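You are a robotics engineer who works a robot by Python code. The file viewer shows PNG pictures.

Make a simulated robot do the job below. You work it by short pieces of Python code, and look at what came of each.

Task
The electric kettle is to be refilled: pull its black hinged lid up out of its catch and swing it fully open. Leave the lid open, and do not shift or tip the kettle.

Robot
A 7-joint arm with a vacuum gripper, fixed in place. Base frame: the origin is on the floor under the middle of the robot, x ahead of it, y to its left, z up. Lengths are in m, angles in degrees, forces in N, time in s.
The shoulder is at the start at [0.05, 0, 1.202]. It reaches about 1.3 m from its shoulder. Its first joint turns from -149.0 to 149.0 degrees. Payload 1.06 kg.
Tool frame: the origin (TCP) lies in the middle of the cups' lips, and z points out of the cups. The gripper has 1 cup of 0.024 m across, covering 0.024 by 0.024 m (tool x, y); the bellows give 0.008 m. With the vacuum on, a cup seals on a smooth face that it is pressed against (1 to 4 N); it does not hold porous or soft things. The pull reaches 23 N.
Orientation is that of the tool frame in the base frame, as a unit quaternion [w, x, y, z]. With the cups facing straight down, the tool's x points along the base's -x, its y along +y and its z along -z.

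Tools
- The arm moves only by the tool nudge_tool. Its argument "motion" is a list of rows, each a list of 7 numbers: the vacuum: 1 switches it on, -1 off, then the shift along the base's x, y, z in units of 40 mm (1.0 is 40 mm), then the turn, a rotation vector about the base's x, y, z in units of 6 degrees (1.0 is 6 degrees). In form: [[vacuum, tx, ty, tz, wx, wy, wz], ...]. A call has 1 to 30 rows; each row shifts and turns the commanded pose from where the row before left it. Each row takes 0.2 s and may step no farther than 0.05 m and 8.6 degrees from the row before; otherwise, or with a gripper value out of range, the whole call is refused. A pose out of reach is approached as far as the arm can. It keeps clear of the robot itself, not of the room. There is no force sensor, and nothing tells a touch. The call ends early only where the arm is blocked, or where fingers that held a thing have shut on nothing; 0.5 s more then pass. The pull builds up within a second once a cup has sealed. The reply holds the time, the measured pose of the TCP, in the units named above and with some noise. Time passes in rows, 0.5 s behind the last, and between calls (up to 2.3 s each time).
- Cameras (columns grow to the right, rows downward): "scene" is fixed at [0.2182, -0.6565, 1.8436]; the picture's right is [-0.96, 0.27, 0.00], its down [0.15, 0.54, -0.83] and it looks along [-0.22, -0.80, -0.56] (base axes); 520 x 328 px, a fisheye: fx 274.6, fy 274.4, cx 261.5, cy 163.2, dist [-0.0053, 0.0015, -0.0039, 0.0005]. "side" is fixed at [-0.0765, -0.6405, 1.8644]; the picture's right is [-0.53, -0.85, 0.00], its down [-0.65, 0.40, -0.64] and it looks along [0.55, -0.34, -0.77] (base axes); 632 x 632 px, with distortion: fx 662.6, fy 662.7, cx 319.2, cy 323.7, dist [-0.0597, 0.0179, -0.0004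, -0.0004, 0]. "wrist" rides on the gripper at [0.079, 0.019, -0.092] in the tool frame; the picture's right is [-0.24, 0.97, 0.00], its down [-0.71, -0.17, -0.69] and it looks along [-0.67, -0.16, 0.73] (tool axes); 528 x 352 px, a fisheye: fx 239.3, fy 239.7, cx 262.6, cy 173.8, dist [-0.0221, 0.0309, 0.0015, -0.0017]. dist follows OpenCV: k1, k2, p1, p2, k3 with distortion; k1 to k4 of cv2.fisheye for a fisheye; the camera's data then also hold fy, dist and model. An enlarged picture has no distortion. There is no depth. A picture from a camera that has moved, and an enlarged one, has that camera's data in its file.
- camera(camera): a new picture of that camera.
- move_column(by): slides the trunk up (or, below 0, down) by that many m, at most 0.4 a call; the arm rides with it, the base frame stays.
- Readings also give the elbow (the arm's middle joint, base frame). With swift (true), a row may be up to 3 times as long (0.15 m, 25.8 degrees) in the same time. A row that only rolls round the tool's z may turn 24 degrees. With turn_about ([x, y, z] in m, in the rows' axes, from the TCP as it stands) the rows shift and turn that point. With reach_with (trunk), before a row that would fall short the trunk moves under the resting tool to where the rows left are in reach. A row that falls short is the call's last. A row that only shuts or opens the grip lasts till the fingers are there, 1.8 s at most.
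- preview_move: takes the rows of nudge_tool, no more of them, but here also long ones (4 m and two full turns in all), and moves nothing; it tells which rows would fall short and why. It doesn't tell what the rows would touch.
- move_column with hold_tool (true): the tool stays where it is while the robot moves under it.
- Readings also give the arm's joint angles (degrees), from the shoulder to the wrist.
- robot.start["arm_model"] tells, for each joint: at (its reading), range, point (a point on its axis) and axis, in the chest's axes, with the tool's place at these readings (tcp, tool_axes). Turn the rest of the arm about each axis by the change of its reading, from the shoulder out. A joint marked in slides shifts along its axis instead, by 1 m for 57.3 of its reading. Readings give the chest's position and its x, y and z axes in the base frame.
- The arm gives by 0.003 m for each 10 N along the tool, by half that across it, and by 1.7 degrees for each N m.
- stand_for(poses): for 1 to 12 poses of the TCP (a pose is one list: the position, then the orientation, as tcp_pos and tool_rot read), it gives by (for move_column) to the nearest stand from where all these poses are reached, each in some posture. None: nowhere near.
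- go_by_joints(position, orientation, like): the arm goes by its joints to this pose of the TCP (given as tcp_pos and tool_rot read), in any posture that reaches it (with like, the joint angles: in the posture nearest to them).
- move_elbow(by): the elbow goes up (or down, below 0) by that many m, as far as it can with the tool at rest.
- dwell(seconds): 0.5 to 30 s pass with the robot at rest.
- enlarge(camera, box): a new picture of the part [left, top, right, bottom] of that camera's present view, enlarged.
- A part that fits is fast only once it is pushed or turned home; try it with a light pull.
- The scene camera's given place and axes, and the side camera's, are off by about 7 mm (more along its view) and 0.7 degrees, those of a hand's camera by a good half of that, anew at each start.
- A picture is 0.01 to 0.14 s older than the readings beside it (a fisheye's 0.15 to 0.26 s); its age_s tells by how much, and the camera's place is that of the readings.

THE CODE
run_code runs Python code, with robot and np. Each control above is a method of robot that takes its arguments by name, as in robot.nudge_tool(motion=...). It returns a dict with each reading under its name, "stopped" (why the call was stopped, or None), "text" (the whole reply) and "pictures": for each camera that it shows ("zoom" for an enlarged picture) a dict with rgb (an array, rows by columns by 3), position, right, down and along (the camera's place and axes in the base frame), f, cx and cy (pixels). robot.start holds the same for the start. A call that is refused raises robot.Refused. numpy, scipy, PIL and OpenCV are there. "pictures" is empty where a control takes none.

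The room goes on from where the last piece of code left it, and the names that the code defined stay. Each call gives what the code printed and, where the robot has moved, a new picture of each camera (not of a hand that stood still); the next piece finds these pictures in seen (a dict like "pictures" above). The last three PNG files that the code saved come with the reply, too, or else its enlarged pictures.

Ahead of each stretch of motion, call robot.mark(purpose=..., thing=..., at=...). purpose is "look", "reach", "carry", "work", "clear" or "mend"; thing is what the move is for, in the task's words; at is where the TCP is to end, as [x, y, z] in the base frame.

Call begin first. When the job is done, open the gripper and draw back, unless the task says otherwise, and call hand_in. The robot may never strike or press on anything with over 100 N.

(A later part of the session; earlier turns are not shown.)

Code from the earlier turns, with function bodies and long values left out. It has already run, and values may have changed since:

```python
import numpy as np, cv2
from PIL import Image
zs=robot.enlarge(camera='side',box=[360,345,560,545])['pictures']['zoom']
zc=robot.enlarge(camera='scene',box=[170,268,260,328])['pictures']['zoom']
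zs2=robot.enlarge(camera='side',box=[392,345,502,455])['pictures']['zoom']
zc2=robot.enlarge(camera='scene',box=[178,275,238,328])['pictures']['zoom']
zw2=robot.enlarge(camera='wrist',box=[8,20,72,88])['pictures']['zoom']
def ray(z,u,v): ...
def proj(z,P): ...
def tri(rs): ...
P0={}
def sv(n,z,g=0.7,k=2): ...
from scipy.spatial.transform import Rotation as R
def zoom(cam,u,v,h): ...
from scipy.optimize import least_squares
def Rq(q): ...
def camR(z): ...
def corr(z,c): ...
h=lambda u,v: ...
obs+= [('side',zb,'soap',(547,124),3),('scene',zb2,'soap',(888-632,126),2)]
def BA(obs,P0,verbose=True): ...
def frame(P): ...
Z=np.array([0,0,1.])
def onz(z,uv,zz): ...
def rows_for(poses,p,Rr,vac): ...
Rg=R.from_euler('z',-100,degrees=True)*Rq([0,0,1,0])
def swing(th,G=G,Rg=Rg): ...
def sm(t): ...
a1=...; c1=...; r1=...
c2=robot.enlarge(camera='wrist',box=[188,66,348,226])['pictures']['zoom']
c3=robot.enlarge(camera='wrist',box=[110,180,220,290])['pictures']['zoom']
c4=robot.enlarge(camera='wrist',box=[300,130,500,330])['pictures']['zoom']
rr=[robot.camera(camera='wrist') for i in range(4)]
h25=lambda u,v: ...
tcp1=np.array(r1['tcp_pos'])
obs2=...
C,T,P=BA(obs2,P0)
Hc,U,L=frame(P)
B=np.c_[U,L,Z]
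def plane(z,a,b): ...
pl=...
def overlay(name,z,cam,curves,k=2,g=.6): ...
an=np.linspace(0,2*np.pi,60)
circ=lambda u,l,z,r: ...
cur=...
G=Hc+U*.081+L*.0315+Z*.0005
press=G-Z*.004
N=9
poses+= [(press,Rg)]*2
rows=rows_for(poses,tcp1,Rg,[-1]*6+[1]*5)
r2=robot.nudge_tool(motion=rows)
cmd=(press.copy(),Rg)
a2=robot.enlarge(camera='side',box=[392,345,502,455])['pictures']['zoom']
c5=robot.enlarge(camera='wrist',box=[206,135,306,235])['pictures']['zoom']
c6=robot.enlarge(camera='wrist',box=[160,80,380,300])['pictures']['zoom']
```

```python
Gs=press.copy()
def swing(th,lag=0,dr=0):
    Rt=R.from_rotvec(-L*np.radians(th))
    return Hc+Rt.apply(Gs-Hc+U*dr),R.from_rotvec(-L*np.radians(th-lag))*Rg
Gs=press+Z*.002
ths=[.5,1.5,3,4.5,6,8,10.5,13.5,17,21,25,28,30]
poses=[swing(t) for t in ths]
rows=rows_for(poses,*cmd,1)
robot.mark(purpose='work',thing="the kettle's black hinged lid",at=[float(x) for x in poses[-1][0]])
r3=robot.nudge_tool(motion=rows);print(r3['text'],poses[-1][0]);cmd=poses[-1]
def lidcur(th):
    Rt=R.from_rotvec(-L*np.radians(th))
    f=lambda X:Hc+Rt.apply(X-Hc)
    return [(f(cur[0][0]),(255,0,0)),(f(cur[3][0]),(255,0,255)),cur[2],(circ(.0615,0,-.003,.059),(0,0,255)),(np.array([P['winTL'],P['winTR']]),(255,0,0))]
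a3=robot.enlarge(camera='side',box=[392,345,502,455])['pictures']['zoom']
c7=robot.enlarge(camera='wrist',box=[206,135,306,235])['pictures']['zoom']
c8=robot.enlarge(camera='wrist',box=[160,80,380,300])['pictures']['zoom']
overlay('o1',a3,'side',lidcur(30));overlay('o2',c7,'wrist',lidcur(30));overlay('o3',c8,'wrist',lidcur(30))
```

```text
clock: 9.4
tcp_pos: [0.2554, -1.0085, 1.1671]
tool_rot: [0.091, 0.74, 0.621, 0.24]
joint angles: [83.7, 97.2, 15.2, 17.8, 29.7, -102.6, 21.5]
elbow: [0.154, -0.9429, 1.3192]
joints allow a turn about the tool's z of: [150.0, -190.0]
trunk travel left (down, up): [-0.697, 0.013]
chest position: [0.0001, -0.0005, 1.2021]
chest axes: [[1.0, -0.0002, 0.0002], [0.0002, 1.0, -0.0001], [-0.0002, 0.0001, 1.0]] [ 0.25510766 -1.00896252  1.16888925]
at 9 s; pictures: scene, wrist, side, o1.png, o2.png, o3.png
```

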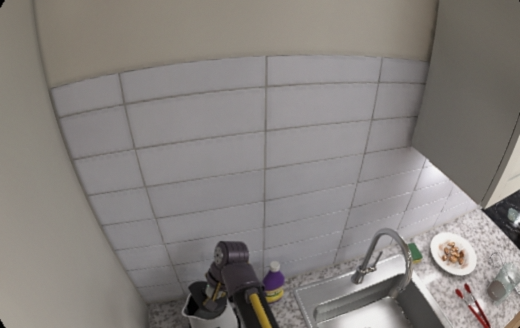

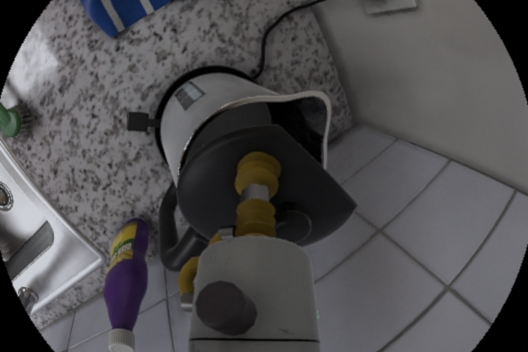

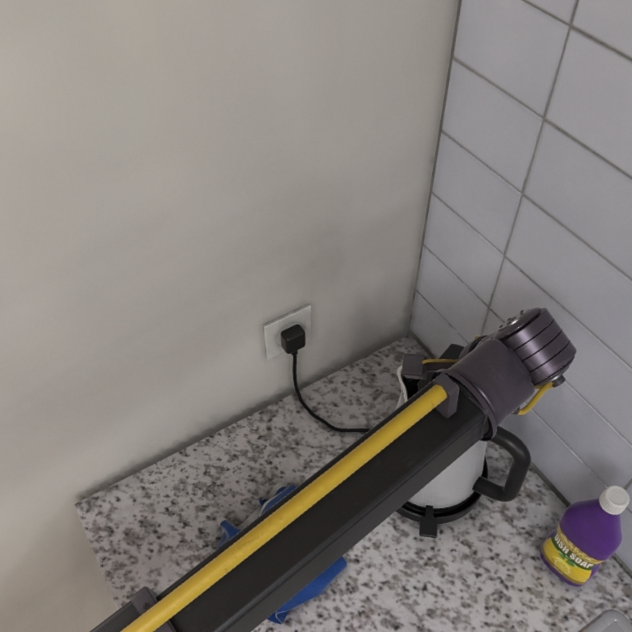

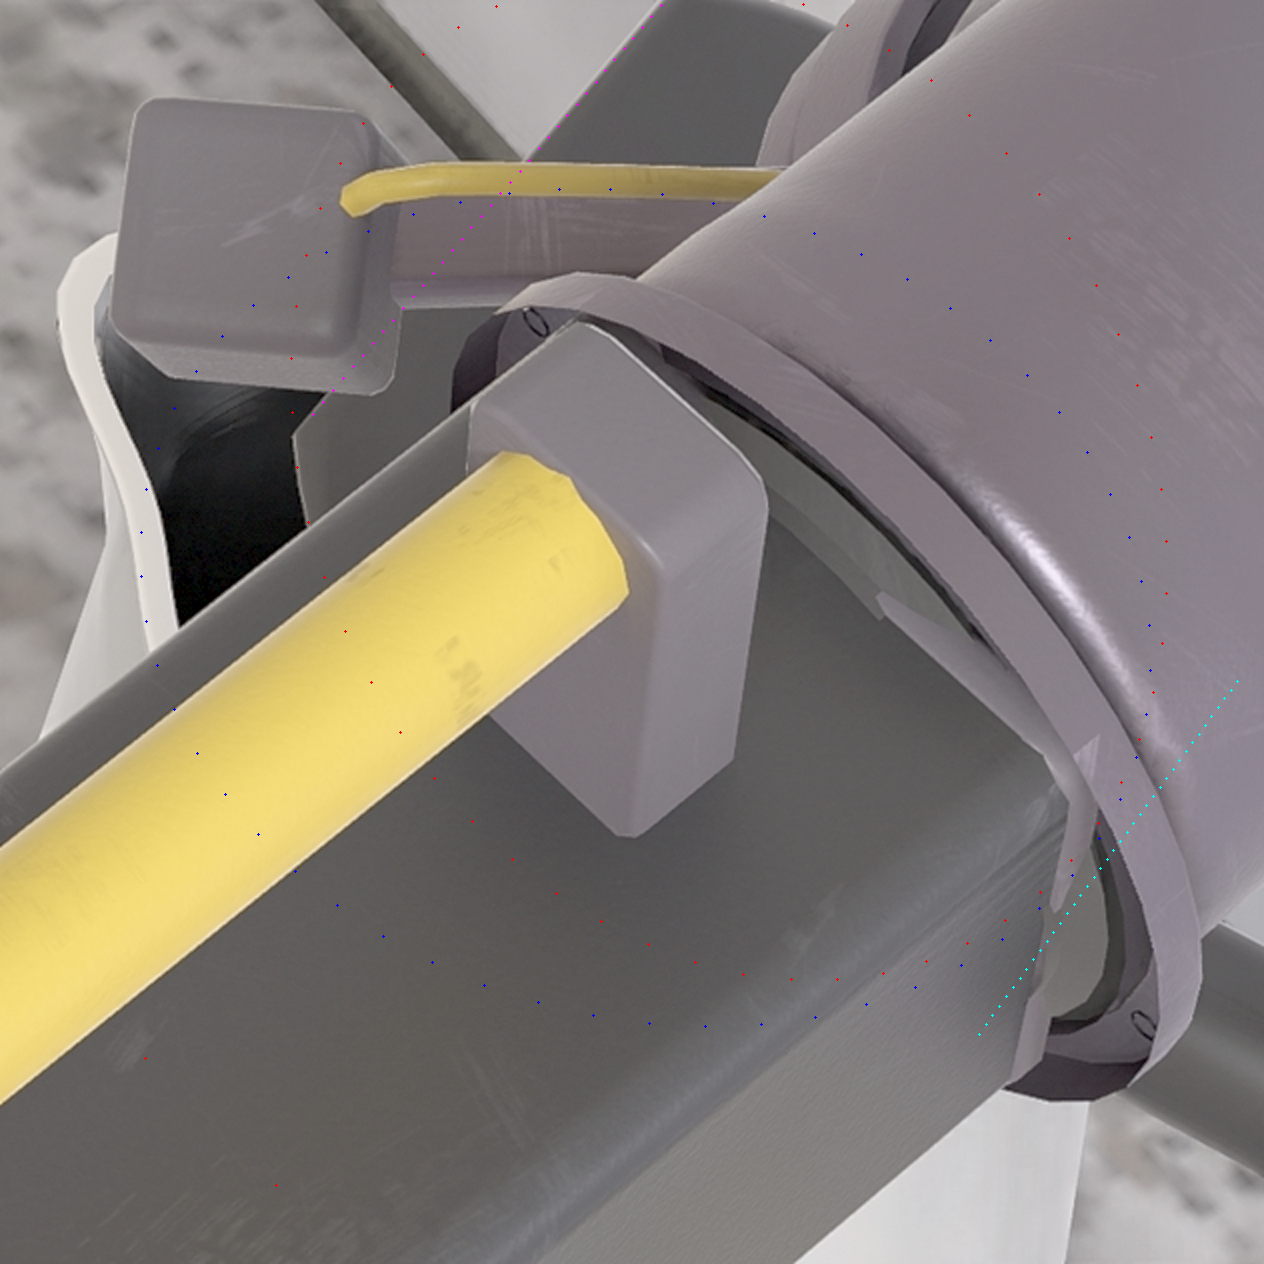

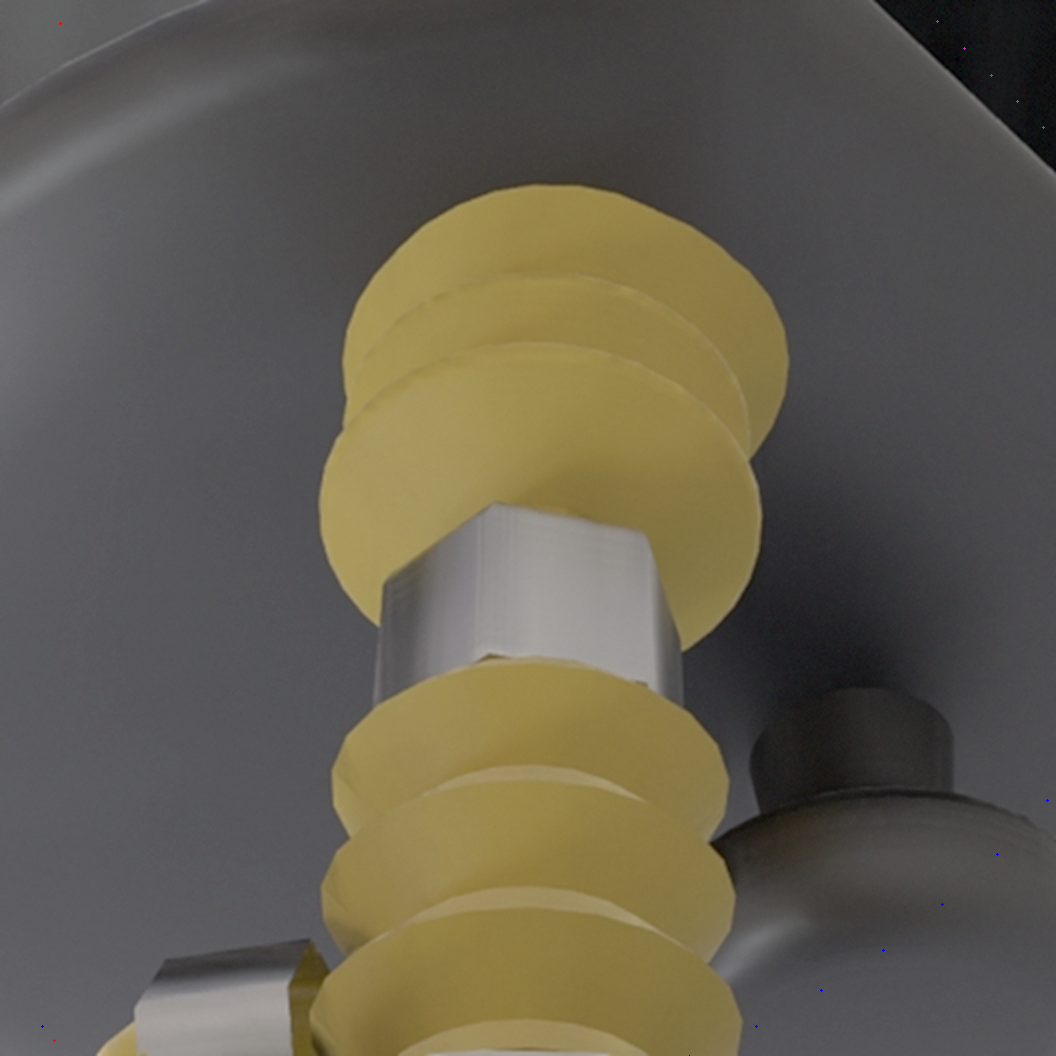

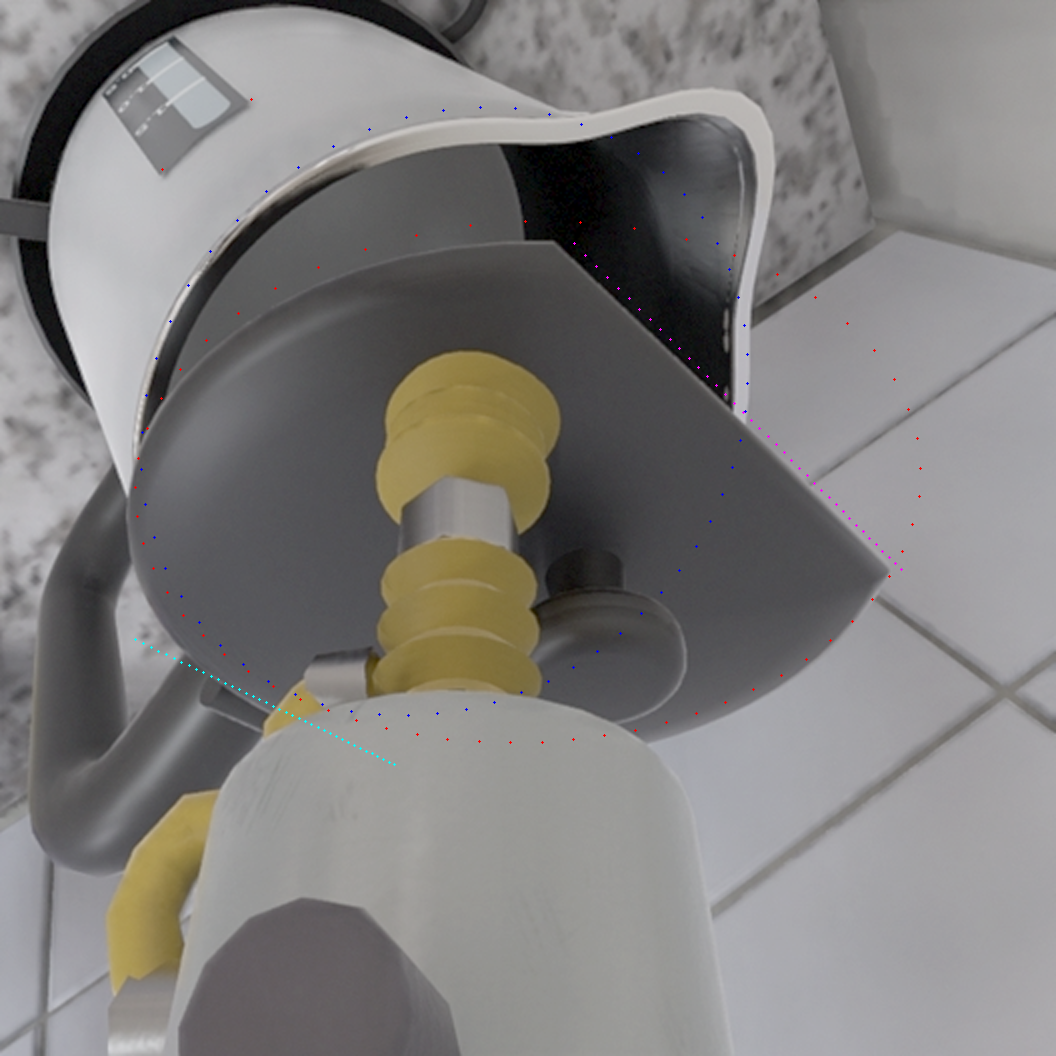

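```python
def shift(A,Bm,box,m=25):
    l,t,r,b=box
    g=lambda z:cv2.GaussianBlur(cv2.cvtColor(z['rgb'],cv2.COLOR_RGB2GRAY).astype(np.float32),(0,0),1)
    a,bb=g(A),np.pad(g(Bm),m,mode='edge')
    sc=cv2.matchTemplate(bb[t:b+2*m,l:r+2*m],a[t:b,l:r],cv2.TM_CCOEFF_NORMED)
    y,x=np.unravel_index(sc.argmax(),sc.shape)
    f=lambda p,q,w:.5*(p-w)/(p-2*q+w)
    if 0<x<2*m and 0<y<2*m: return np.round([x-m+f(*sc[y,x-1:x+2]),y-m+f(*sc[y-1:y+2,x]),sc.max()],2)
    return (x-m,y-m,sc.max())
print('spout shift px (0.24mm each)',shift(zs2,a3,(20,120,52,200)))
Gs=Hc+U*.081+L*.0315-Z*.003
cmd=swing(30)
ths=[31.5,34.5,38.5,43,47.5,52,56.5,61,65.5,69.5,73,75.5,77,78]
poses=[swing(t) for t in ths]
print(robot.preview_move(motion=rows_for(poses+[swing(t) for t in range(82,111,4)],*cmd,1))['text'])
rows=rows_for(poses,*cmd,1)
pv=robot.preview_move(motion=rows)['text']
if 'every row' in pv:
    robot.mark(purpose='work',thing="the kettle's black hinged lid",at=[float(x) for x in poses[-1][0]])
    r4=robot.nudge_tool(motion=rows);print(r4['text'],poses[-1][0]);cmd=poses[-1]
    a4=robot.enlarge(camera='side',box=[392,345,502,455])['pictures']['zoom']
    print('spout',shift(zs2,a4,(20,100,110,200)),'win',shift(zs2,a4,(40,520,150,620)))
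    a5=robot.enlarge(camera='side',box=[372,310,632,570])['pictures']['zoom']
    c9=robot.enlarge(camera='wrist',box=[206,135,306,235])['pictures']['zoom']
    c10=robot.enlarge(camera='wrist',box=[160,80,380,300])['pictures']['zoom']
    print('knob in wrist',shift(c5,c9,(360,335,500,430)))
    overlay('o1',a4,'side',lidcur(78));overlay('o2',a5,'side',lidcur(78));overlay('o3',c10,'wrist',lidcur(78))
```

```text
spout shift px (0.24mm each) [0.77 0.91 0.96]
every row is in reach
clock: 12.6
tcp_pos: [0.2052, -1.0281, 1.207]
tool_rot: [0.22, 0.596, 0.498, 0.59]
joint angles: [91.2, 92.4, 16.9, 18.2, 78.1, -110.7, 27.8]
elbow: [0.0286, -0.9924, 1.2432]
joints allow a turn about the tool's z of: [140.0, -30.0]
trunk travel left (down, up): [-0.697, 0.013]
chest position: [0.0003, -0.0009, 1.2015]
chest axes: [[1.0, -0.0001, 0.0002], [0.0001, 1.0, 0.0007], [-0.0002, -0.0007, 1.0]] [ 0.20694325 -1.02610096  1.2082945 ]
spout [-0.25 -3.12  0.92] win [ 0.86 -2.94  1.  ]
knob in wrist [-1.18 -3.27  0.86]
at 13 s; pictures: scene, wrist, side, o1.png, o2.png, o3.png
```

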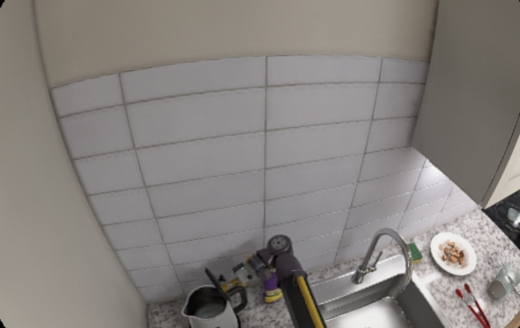

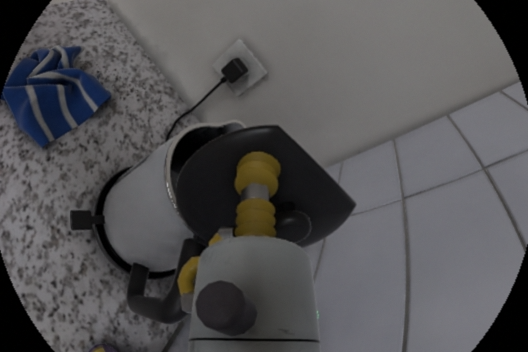

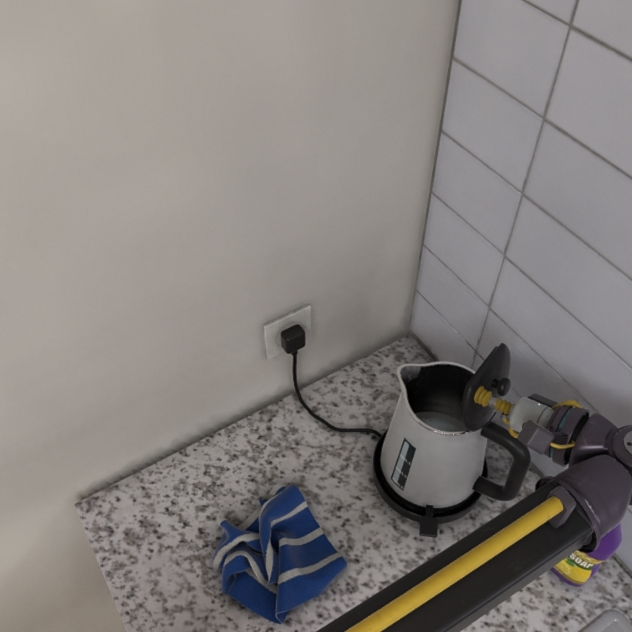

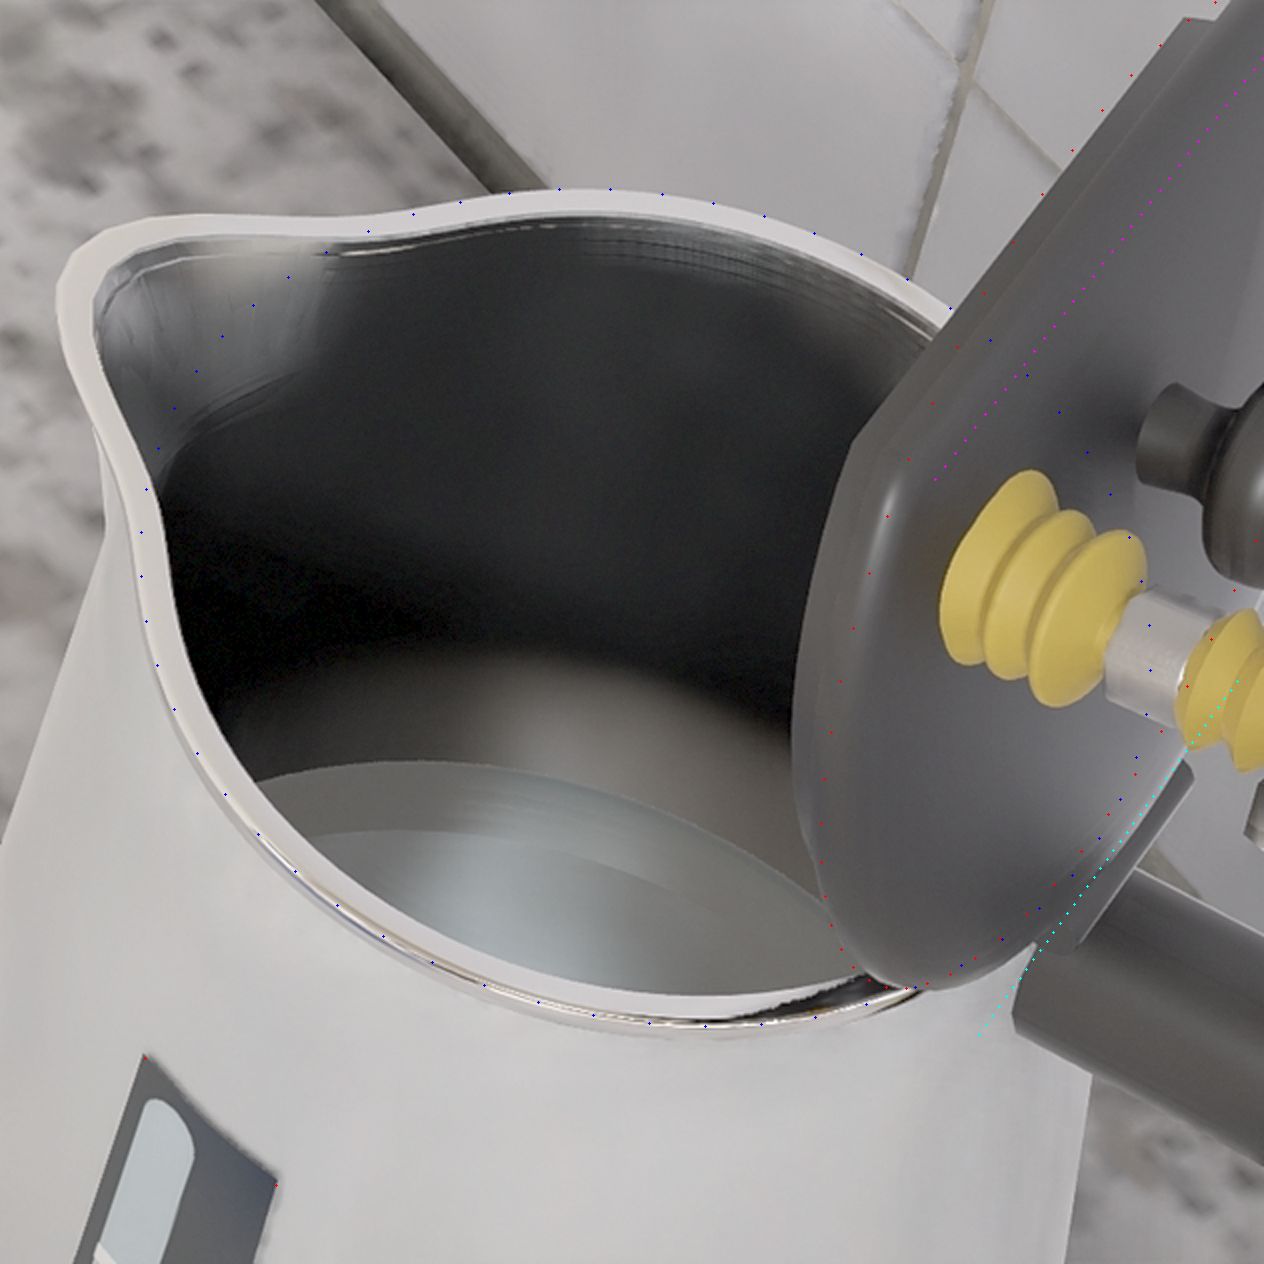

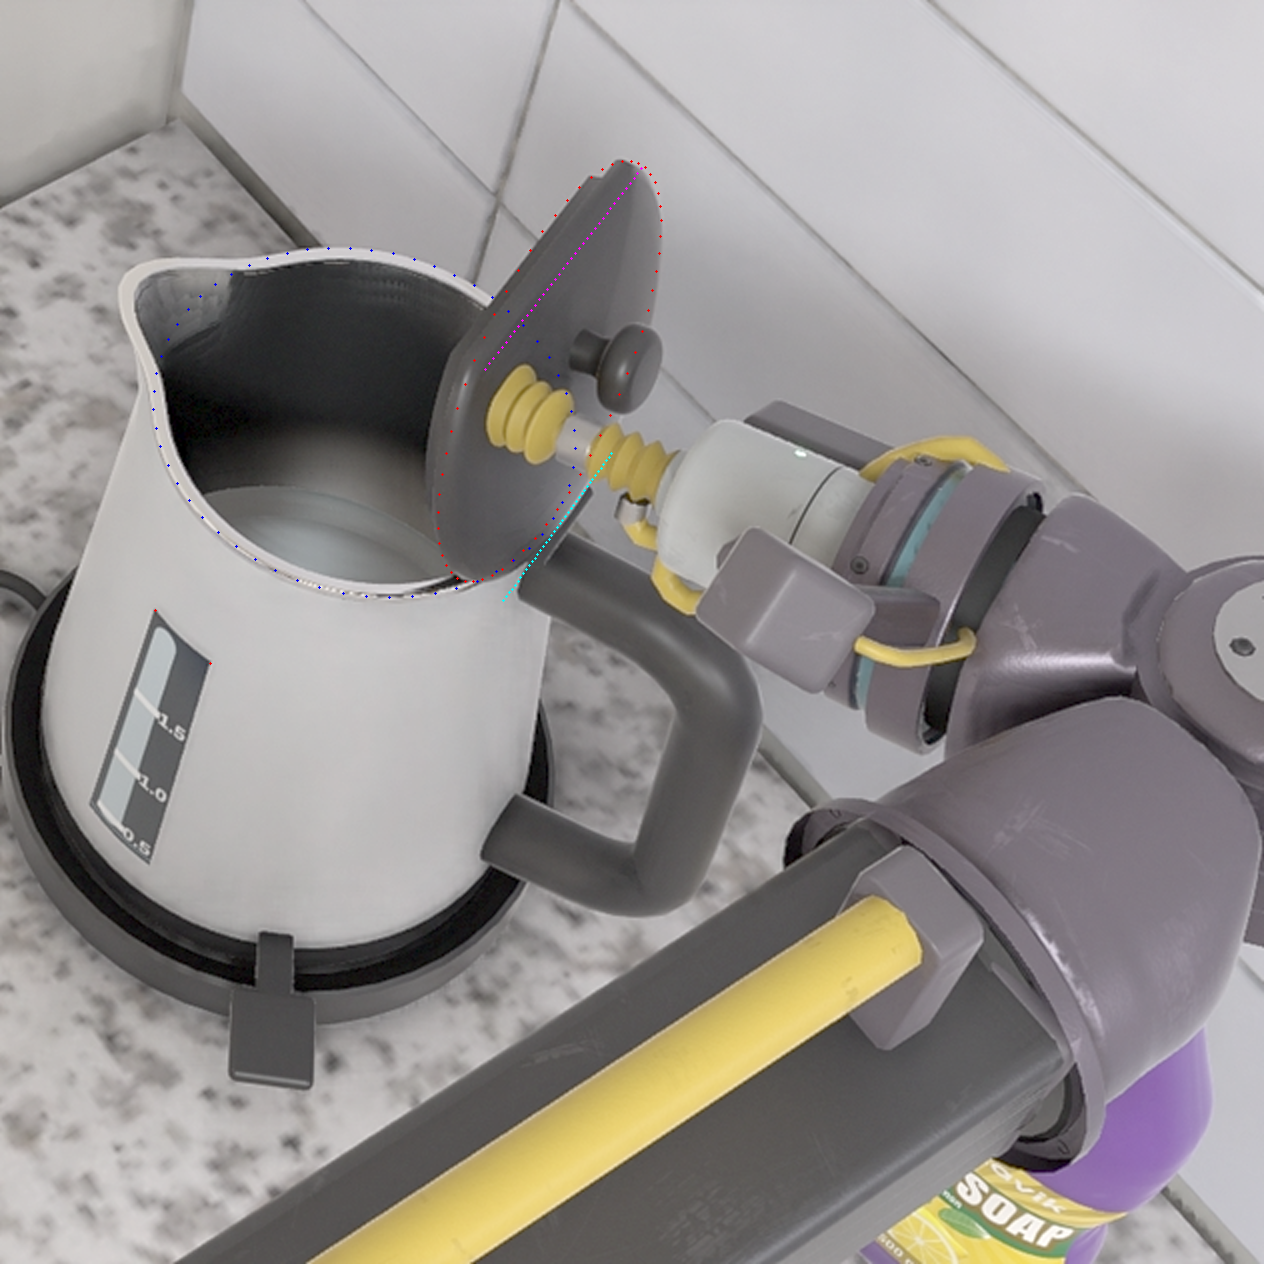

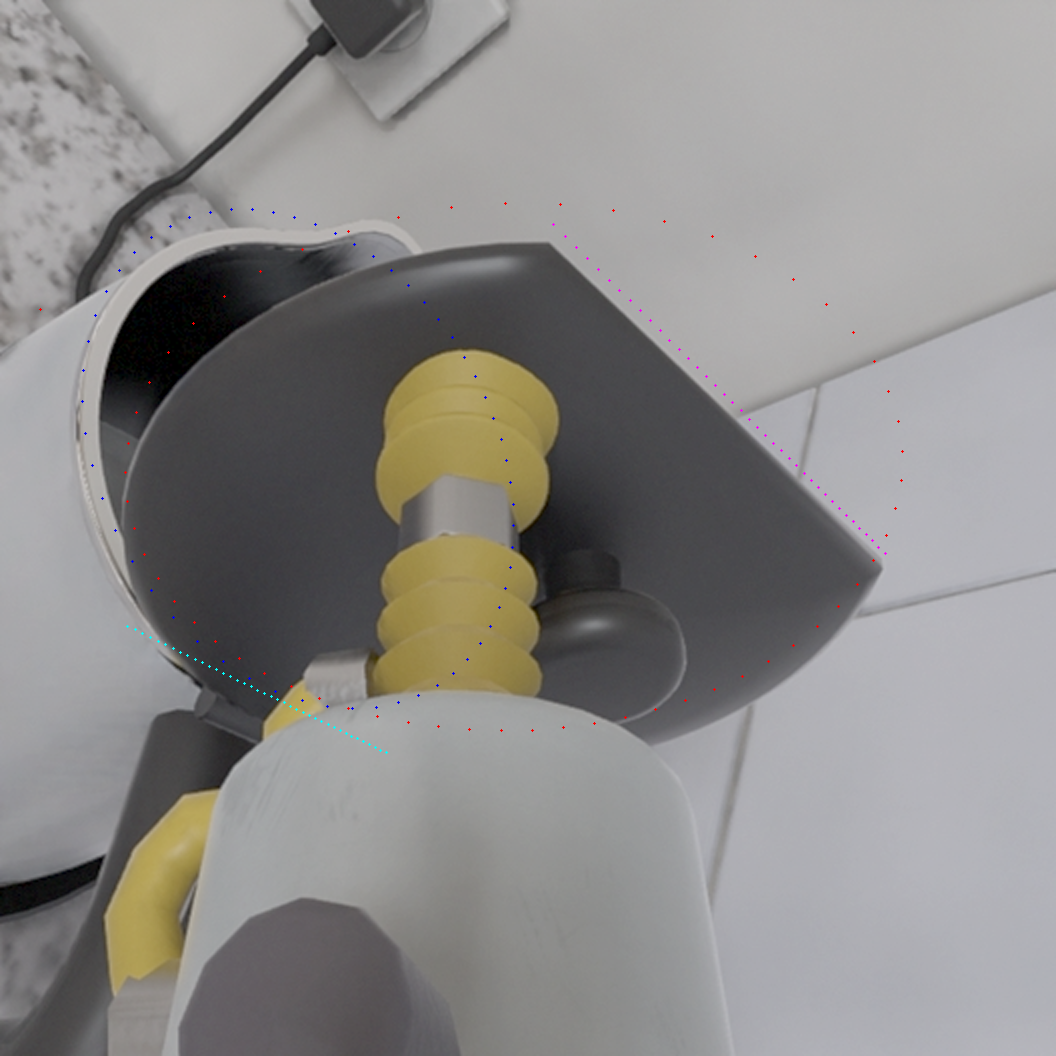

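```python
def kcheck():
    a=robot.enlarge(camera='side',box=[360,345,560,545])['pictures']['zoom']
    b=robot.enlarge(camera='scene',box=[170,268,260,328])['pictures']['zoom']
    for n,bx in dict(spout=(108,55,150,110),wintop=(120,280,185,345),winbot=(90,400,150,462),switch=(180,560,250,610),handlelow=(345,405,400,470),handleout=(440,440,510,495),counter=(20,120,90,200),baserim=(35,400,70,460)).items(): print('side',n,shift(zs,a,bx,12))
    for n,bx in dict(spout=(80,325,125,380),win=(245,420,310,500),switch=(410,460,465,510),counter=(10,300,70,400)).items(): print('scene',n,shift(zc,b,bx,12))
    return a,b
ka,kb=kcheck()
for n,d in (('U',U),('L',L),('Z',Z)):
    print(n,'1mm ->',[(proj(z,P['winTL']+d*.001)-proj(z,P['winTL'])).round(2) for z in (zs,zc)])
def ana(A,Bm,name,k=2):
    g=lambda z:(255*(cv2.cvtColor(z['rgb'],cv2.COLOR_RGB2GRAY)/255.)**.6).astype(np.uint8)
    im=np.dstack([g(A),g(Bm),g(Bm)]);Image.fromarray(cv2.resize(im,None,fx=k,fy=k,interpolation=cv2.INTER_CUBIC)).save(name+'.png')
ana(zs,ka,'o1');ana(c6,c10,'o2',2.5)
zz=corr(c6,C['wrist'])
def lidfit(d):
    X=np.array([P[n] for n in d]);D=np.array(list(d.values()))/2
    f=lambda x:np.r_[(proj(zz,G+R.from_rotvec(B@x[3:]).apply(X-G)+B@x[:3])-proj(zz,X)-D).ravel(),x[:3]/.002,x[3:]/.05]
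    o=least_squares(f,np.zeros(6),x_scale=.001);print('shift ULZ mm',(o.x[:3]*1e3).round(2),'rot',np.degrees(o.x[3:]).round(2),o.cost)
lidfit(dict(cnear=(-6,2),cfar=(-7,-3),hnear=(-9,12),knob=(1,-1)))
b3=robot.enlarge(camera='scene',box=[195,225,305,328])['pictures']['zoom'];sv('o3',b3)
```

```text
side spout [-0.19 -2.09  0.94]
side wintop [ 0.41 -1.31  0.99]
side winbot [ 0.52 -0.62  0.99]
side switch [ 0.89 -0.97  1.  ]
side handlelow [ 0.46 -1.16  0.99]
side handleout [-0.45 -1.88  0.98]
side counter [0.03 0.03 1.  ]
side baserim [ 0.18 -0.1   0.99]
scene spout [-0.62 -0.42  0.99]
scene win [-0.61 -0.55  0.99]
scene switch [-0.15 -0.12  1.  ]
scene counter [ 0.02 -0.01  1.  ]
U 1mm -> [array([[-1.89, -1.25]]), array([[-1.77,  1.27]])]
L 1mm -> [array([[-1.29,  1.56]]), array([[0.88, 1.81]])]
Z 1mm -> [array([[ 0.21, -1.17]]), array([[-0.2 , -0.86]])]
shift ULZ mm [-0.56  0.21  0.22] rot [ 0.55  1.68 -0.25] 1.554270147565578
at 13 s; pictures: o1.png, o2.png, o3.png
```

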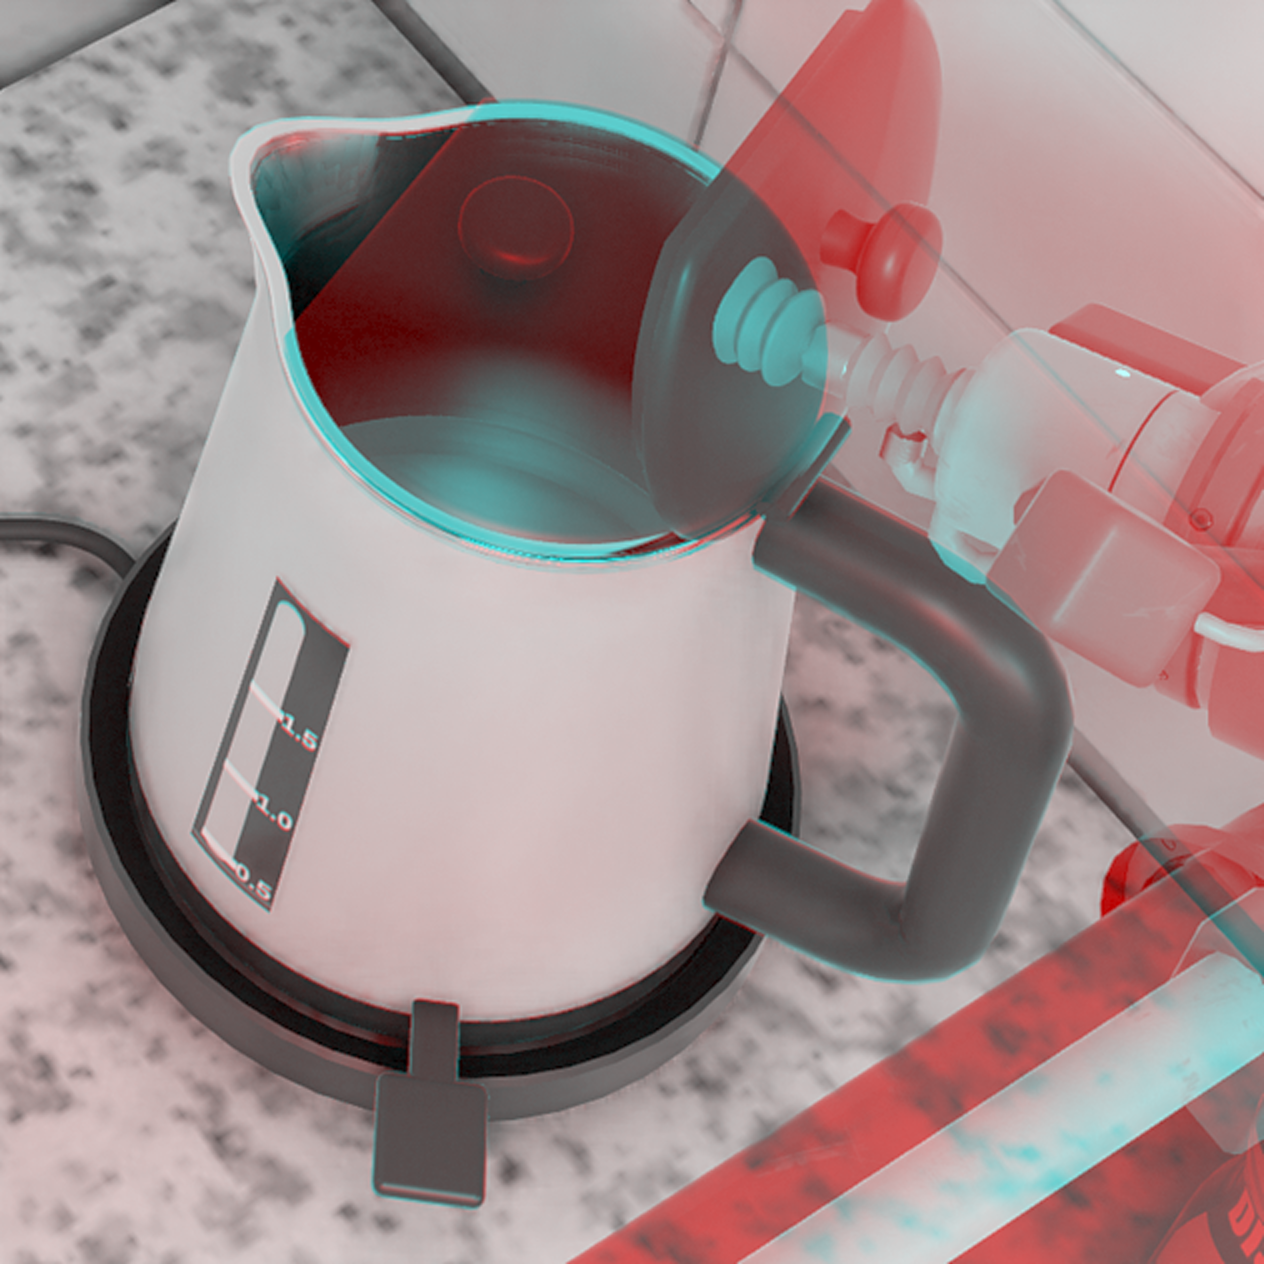

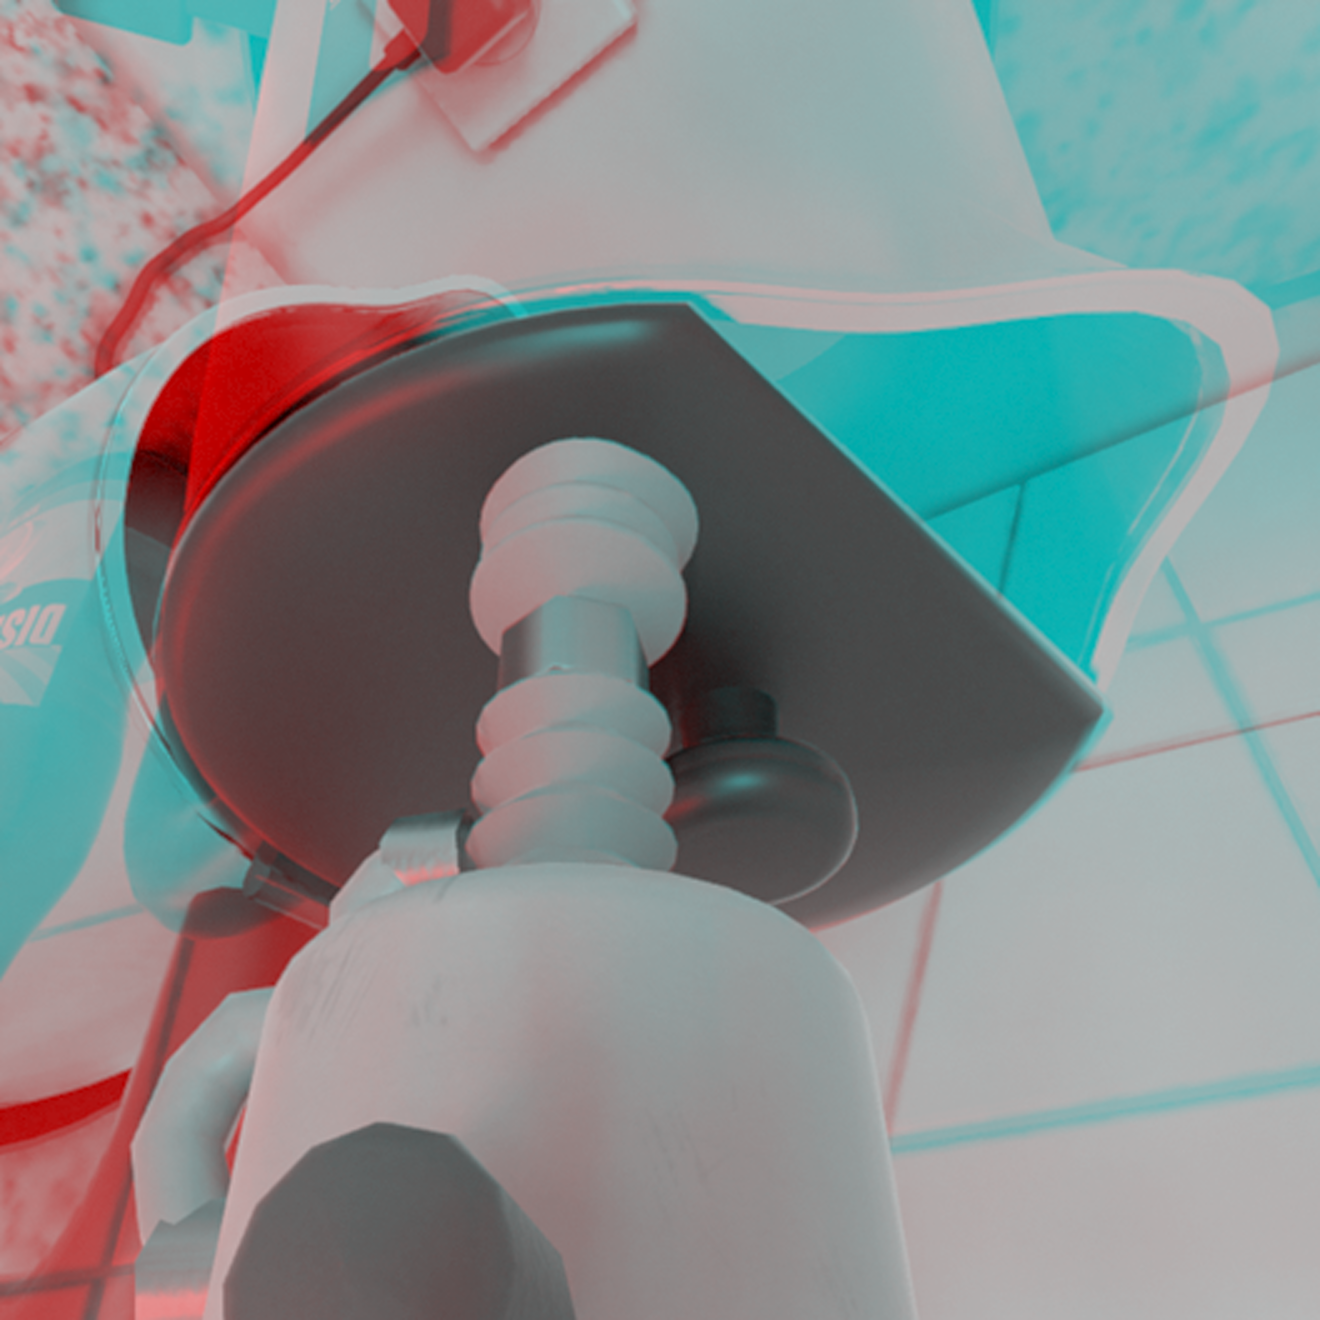

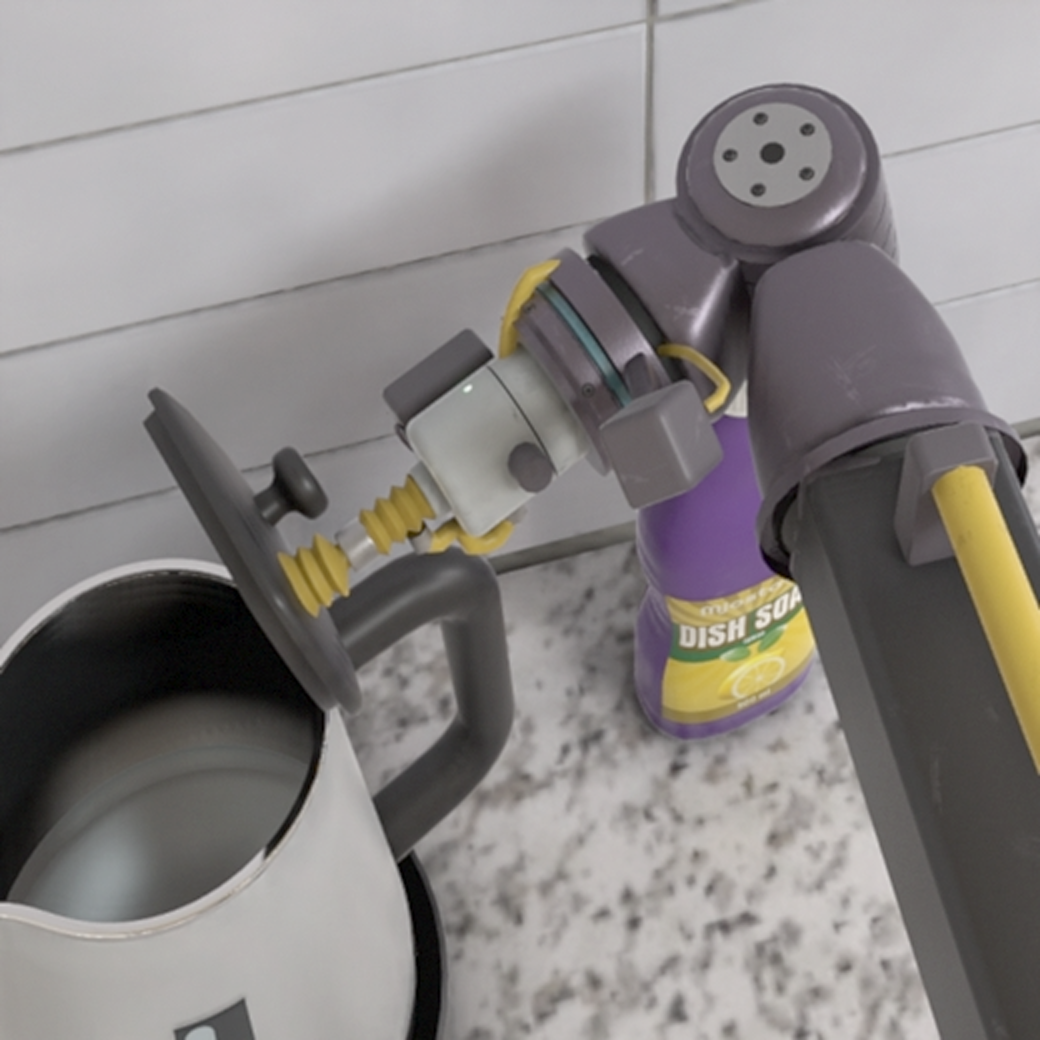

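```python
off=B@np.array([-.0028,.001,-.0009])
ths=[78.5,80,82,84,85.5,86]
fr=[.35,.7,.9,1,1,1]
poses=[(swing(t)[0]+off*f,swing(t)[1]) for t,f in zip(ths,fr)]
rows=rows_for(poses,*cmd,1)
robot.mark(purpose='work',thing="the kettle's black hinged lid",at=[float(x) for x in poses[-1][0]])
r5=robot.nudge_tool(motion=rows);print(r5['text'],poses[-1][0]);cmd=poses[-1]
print('rot err ULZ',np.degrees(B.T@(Rq(r5['tool_rot'])*cmd[1].inv()).as_rotvec()).round(2),'before',np.degrees(B.T@(Rq(r4['tool_rot'])*swing(78)[1].inv()).as_rotvec()).round(2))
ka,kb=kcheck()
a6=robot.enlarge(camera='side',box=[372,310,632,570])['pictures']['zoom']
c11=robot.enlarge(camera='wrist',box=[160,80,380,300])['pictures']['zoom']
b4=robot.enlarge(camera='scene',box=[195,225,305,328])['pictures']['zoom']
overlay('o1',a6,'side',lidcur(86));overlay('o2',c11,'wrist',lidcur(86));overlay('o3',b4,'scene',lidcur(86))
```

```text
clock: 14.2
tcp_pos: [0.1932, -1.0318, 1.2075]
tool_rot: [0.239, 0.561, 0.471, 0.637]
joint angles: [92.0, 91.1, 17.1, 18.2, 86.0, -111.4, 29.1]
elbow: [0.0152, -0.9953, 1.2211]
joints allow a turn about the tool's z of: [140.0, -30.0]
trunk travel left (down, up): [-0.697, 0.013]
chest position: [0.0008, -0.0008, 1.2016]
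chest axes: [[1.0, 0.0007, -0.0001], [-0.0007, 1.0, 0.0006], [0.0001, -0.0006, 1.0]] [ 0.19348191 -1.02982952  1.2093817 ]
rot err ULZ [-0.17  0.23 -0.13] before [ 0.08 -0.07 -0.17]
side spout [0.29 0.81 0.95]
side wintop [1.82 1.95 0.99]
side winbot [1.36 1.99 0.99]
side switch [2.47 1.11 0.99]
side handlelow [ 0.65 -0.5   0.99]
side handleout [ 0.82 -0.83  0.99]
side counter [0.01 0.   1.  ]
side baserim [ 0.13 -0.07  1.  ]
scene spout [ 0.8  -0.33  0.99]
scene win [ 0.73 -0.75  1.  ]
scene switch [ 0.26 -1.04  1.  ]
scene counter [ 0.02 -0.01  1.  ]
at 14 s; pictures: scene, wrist, side, o1.png, o2.png, o3.png
```

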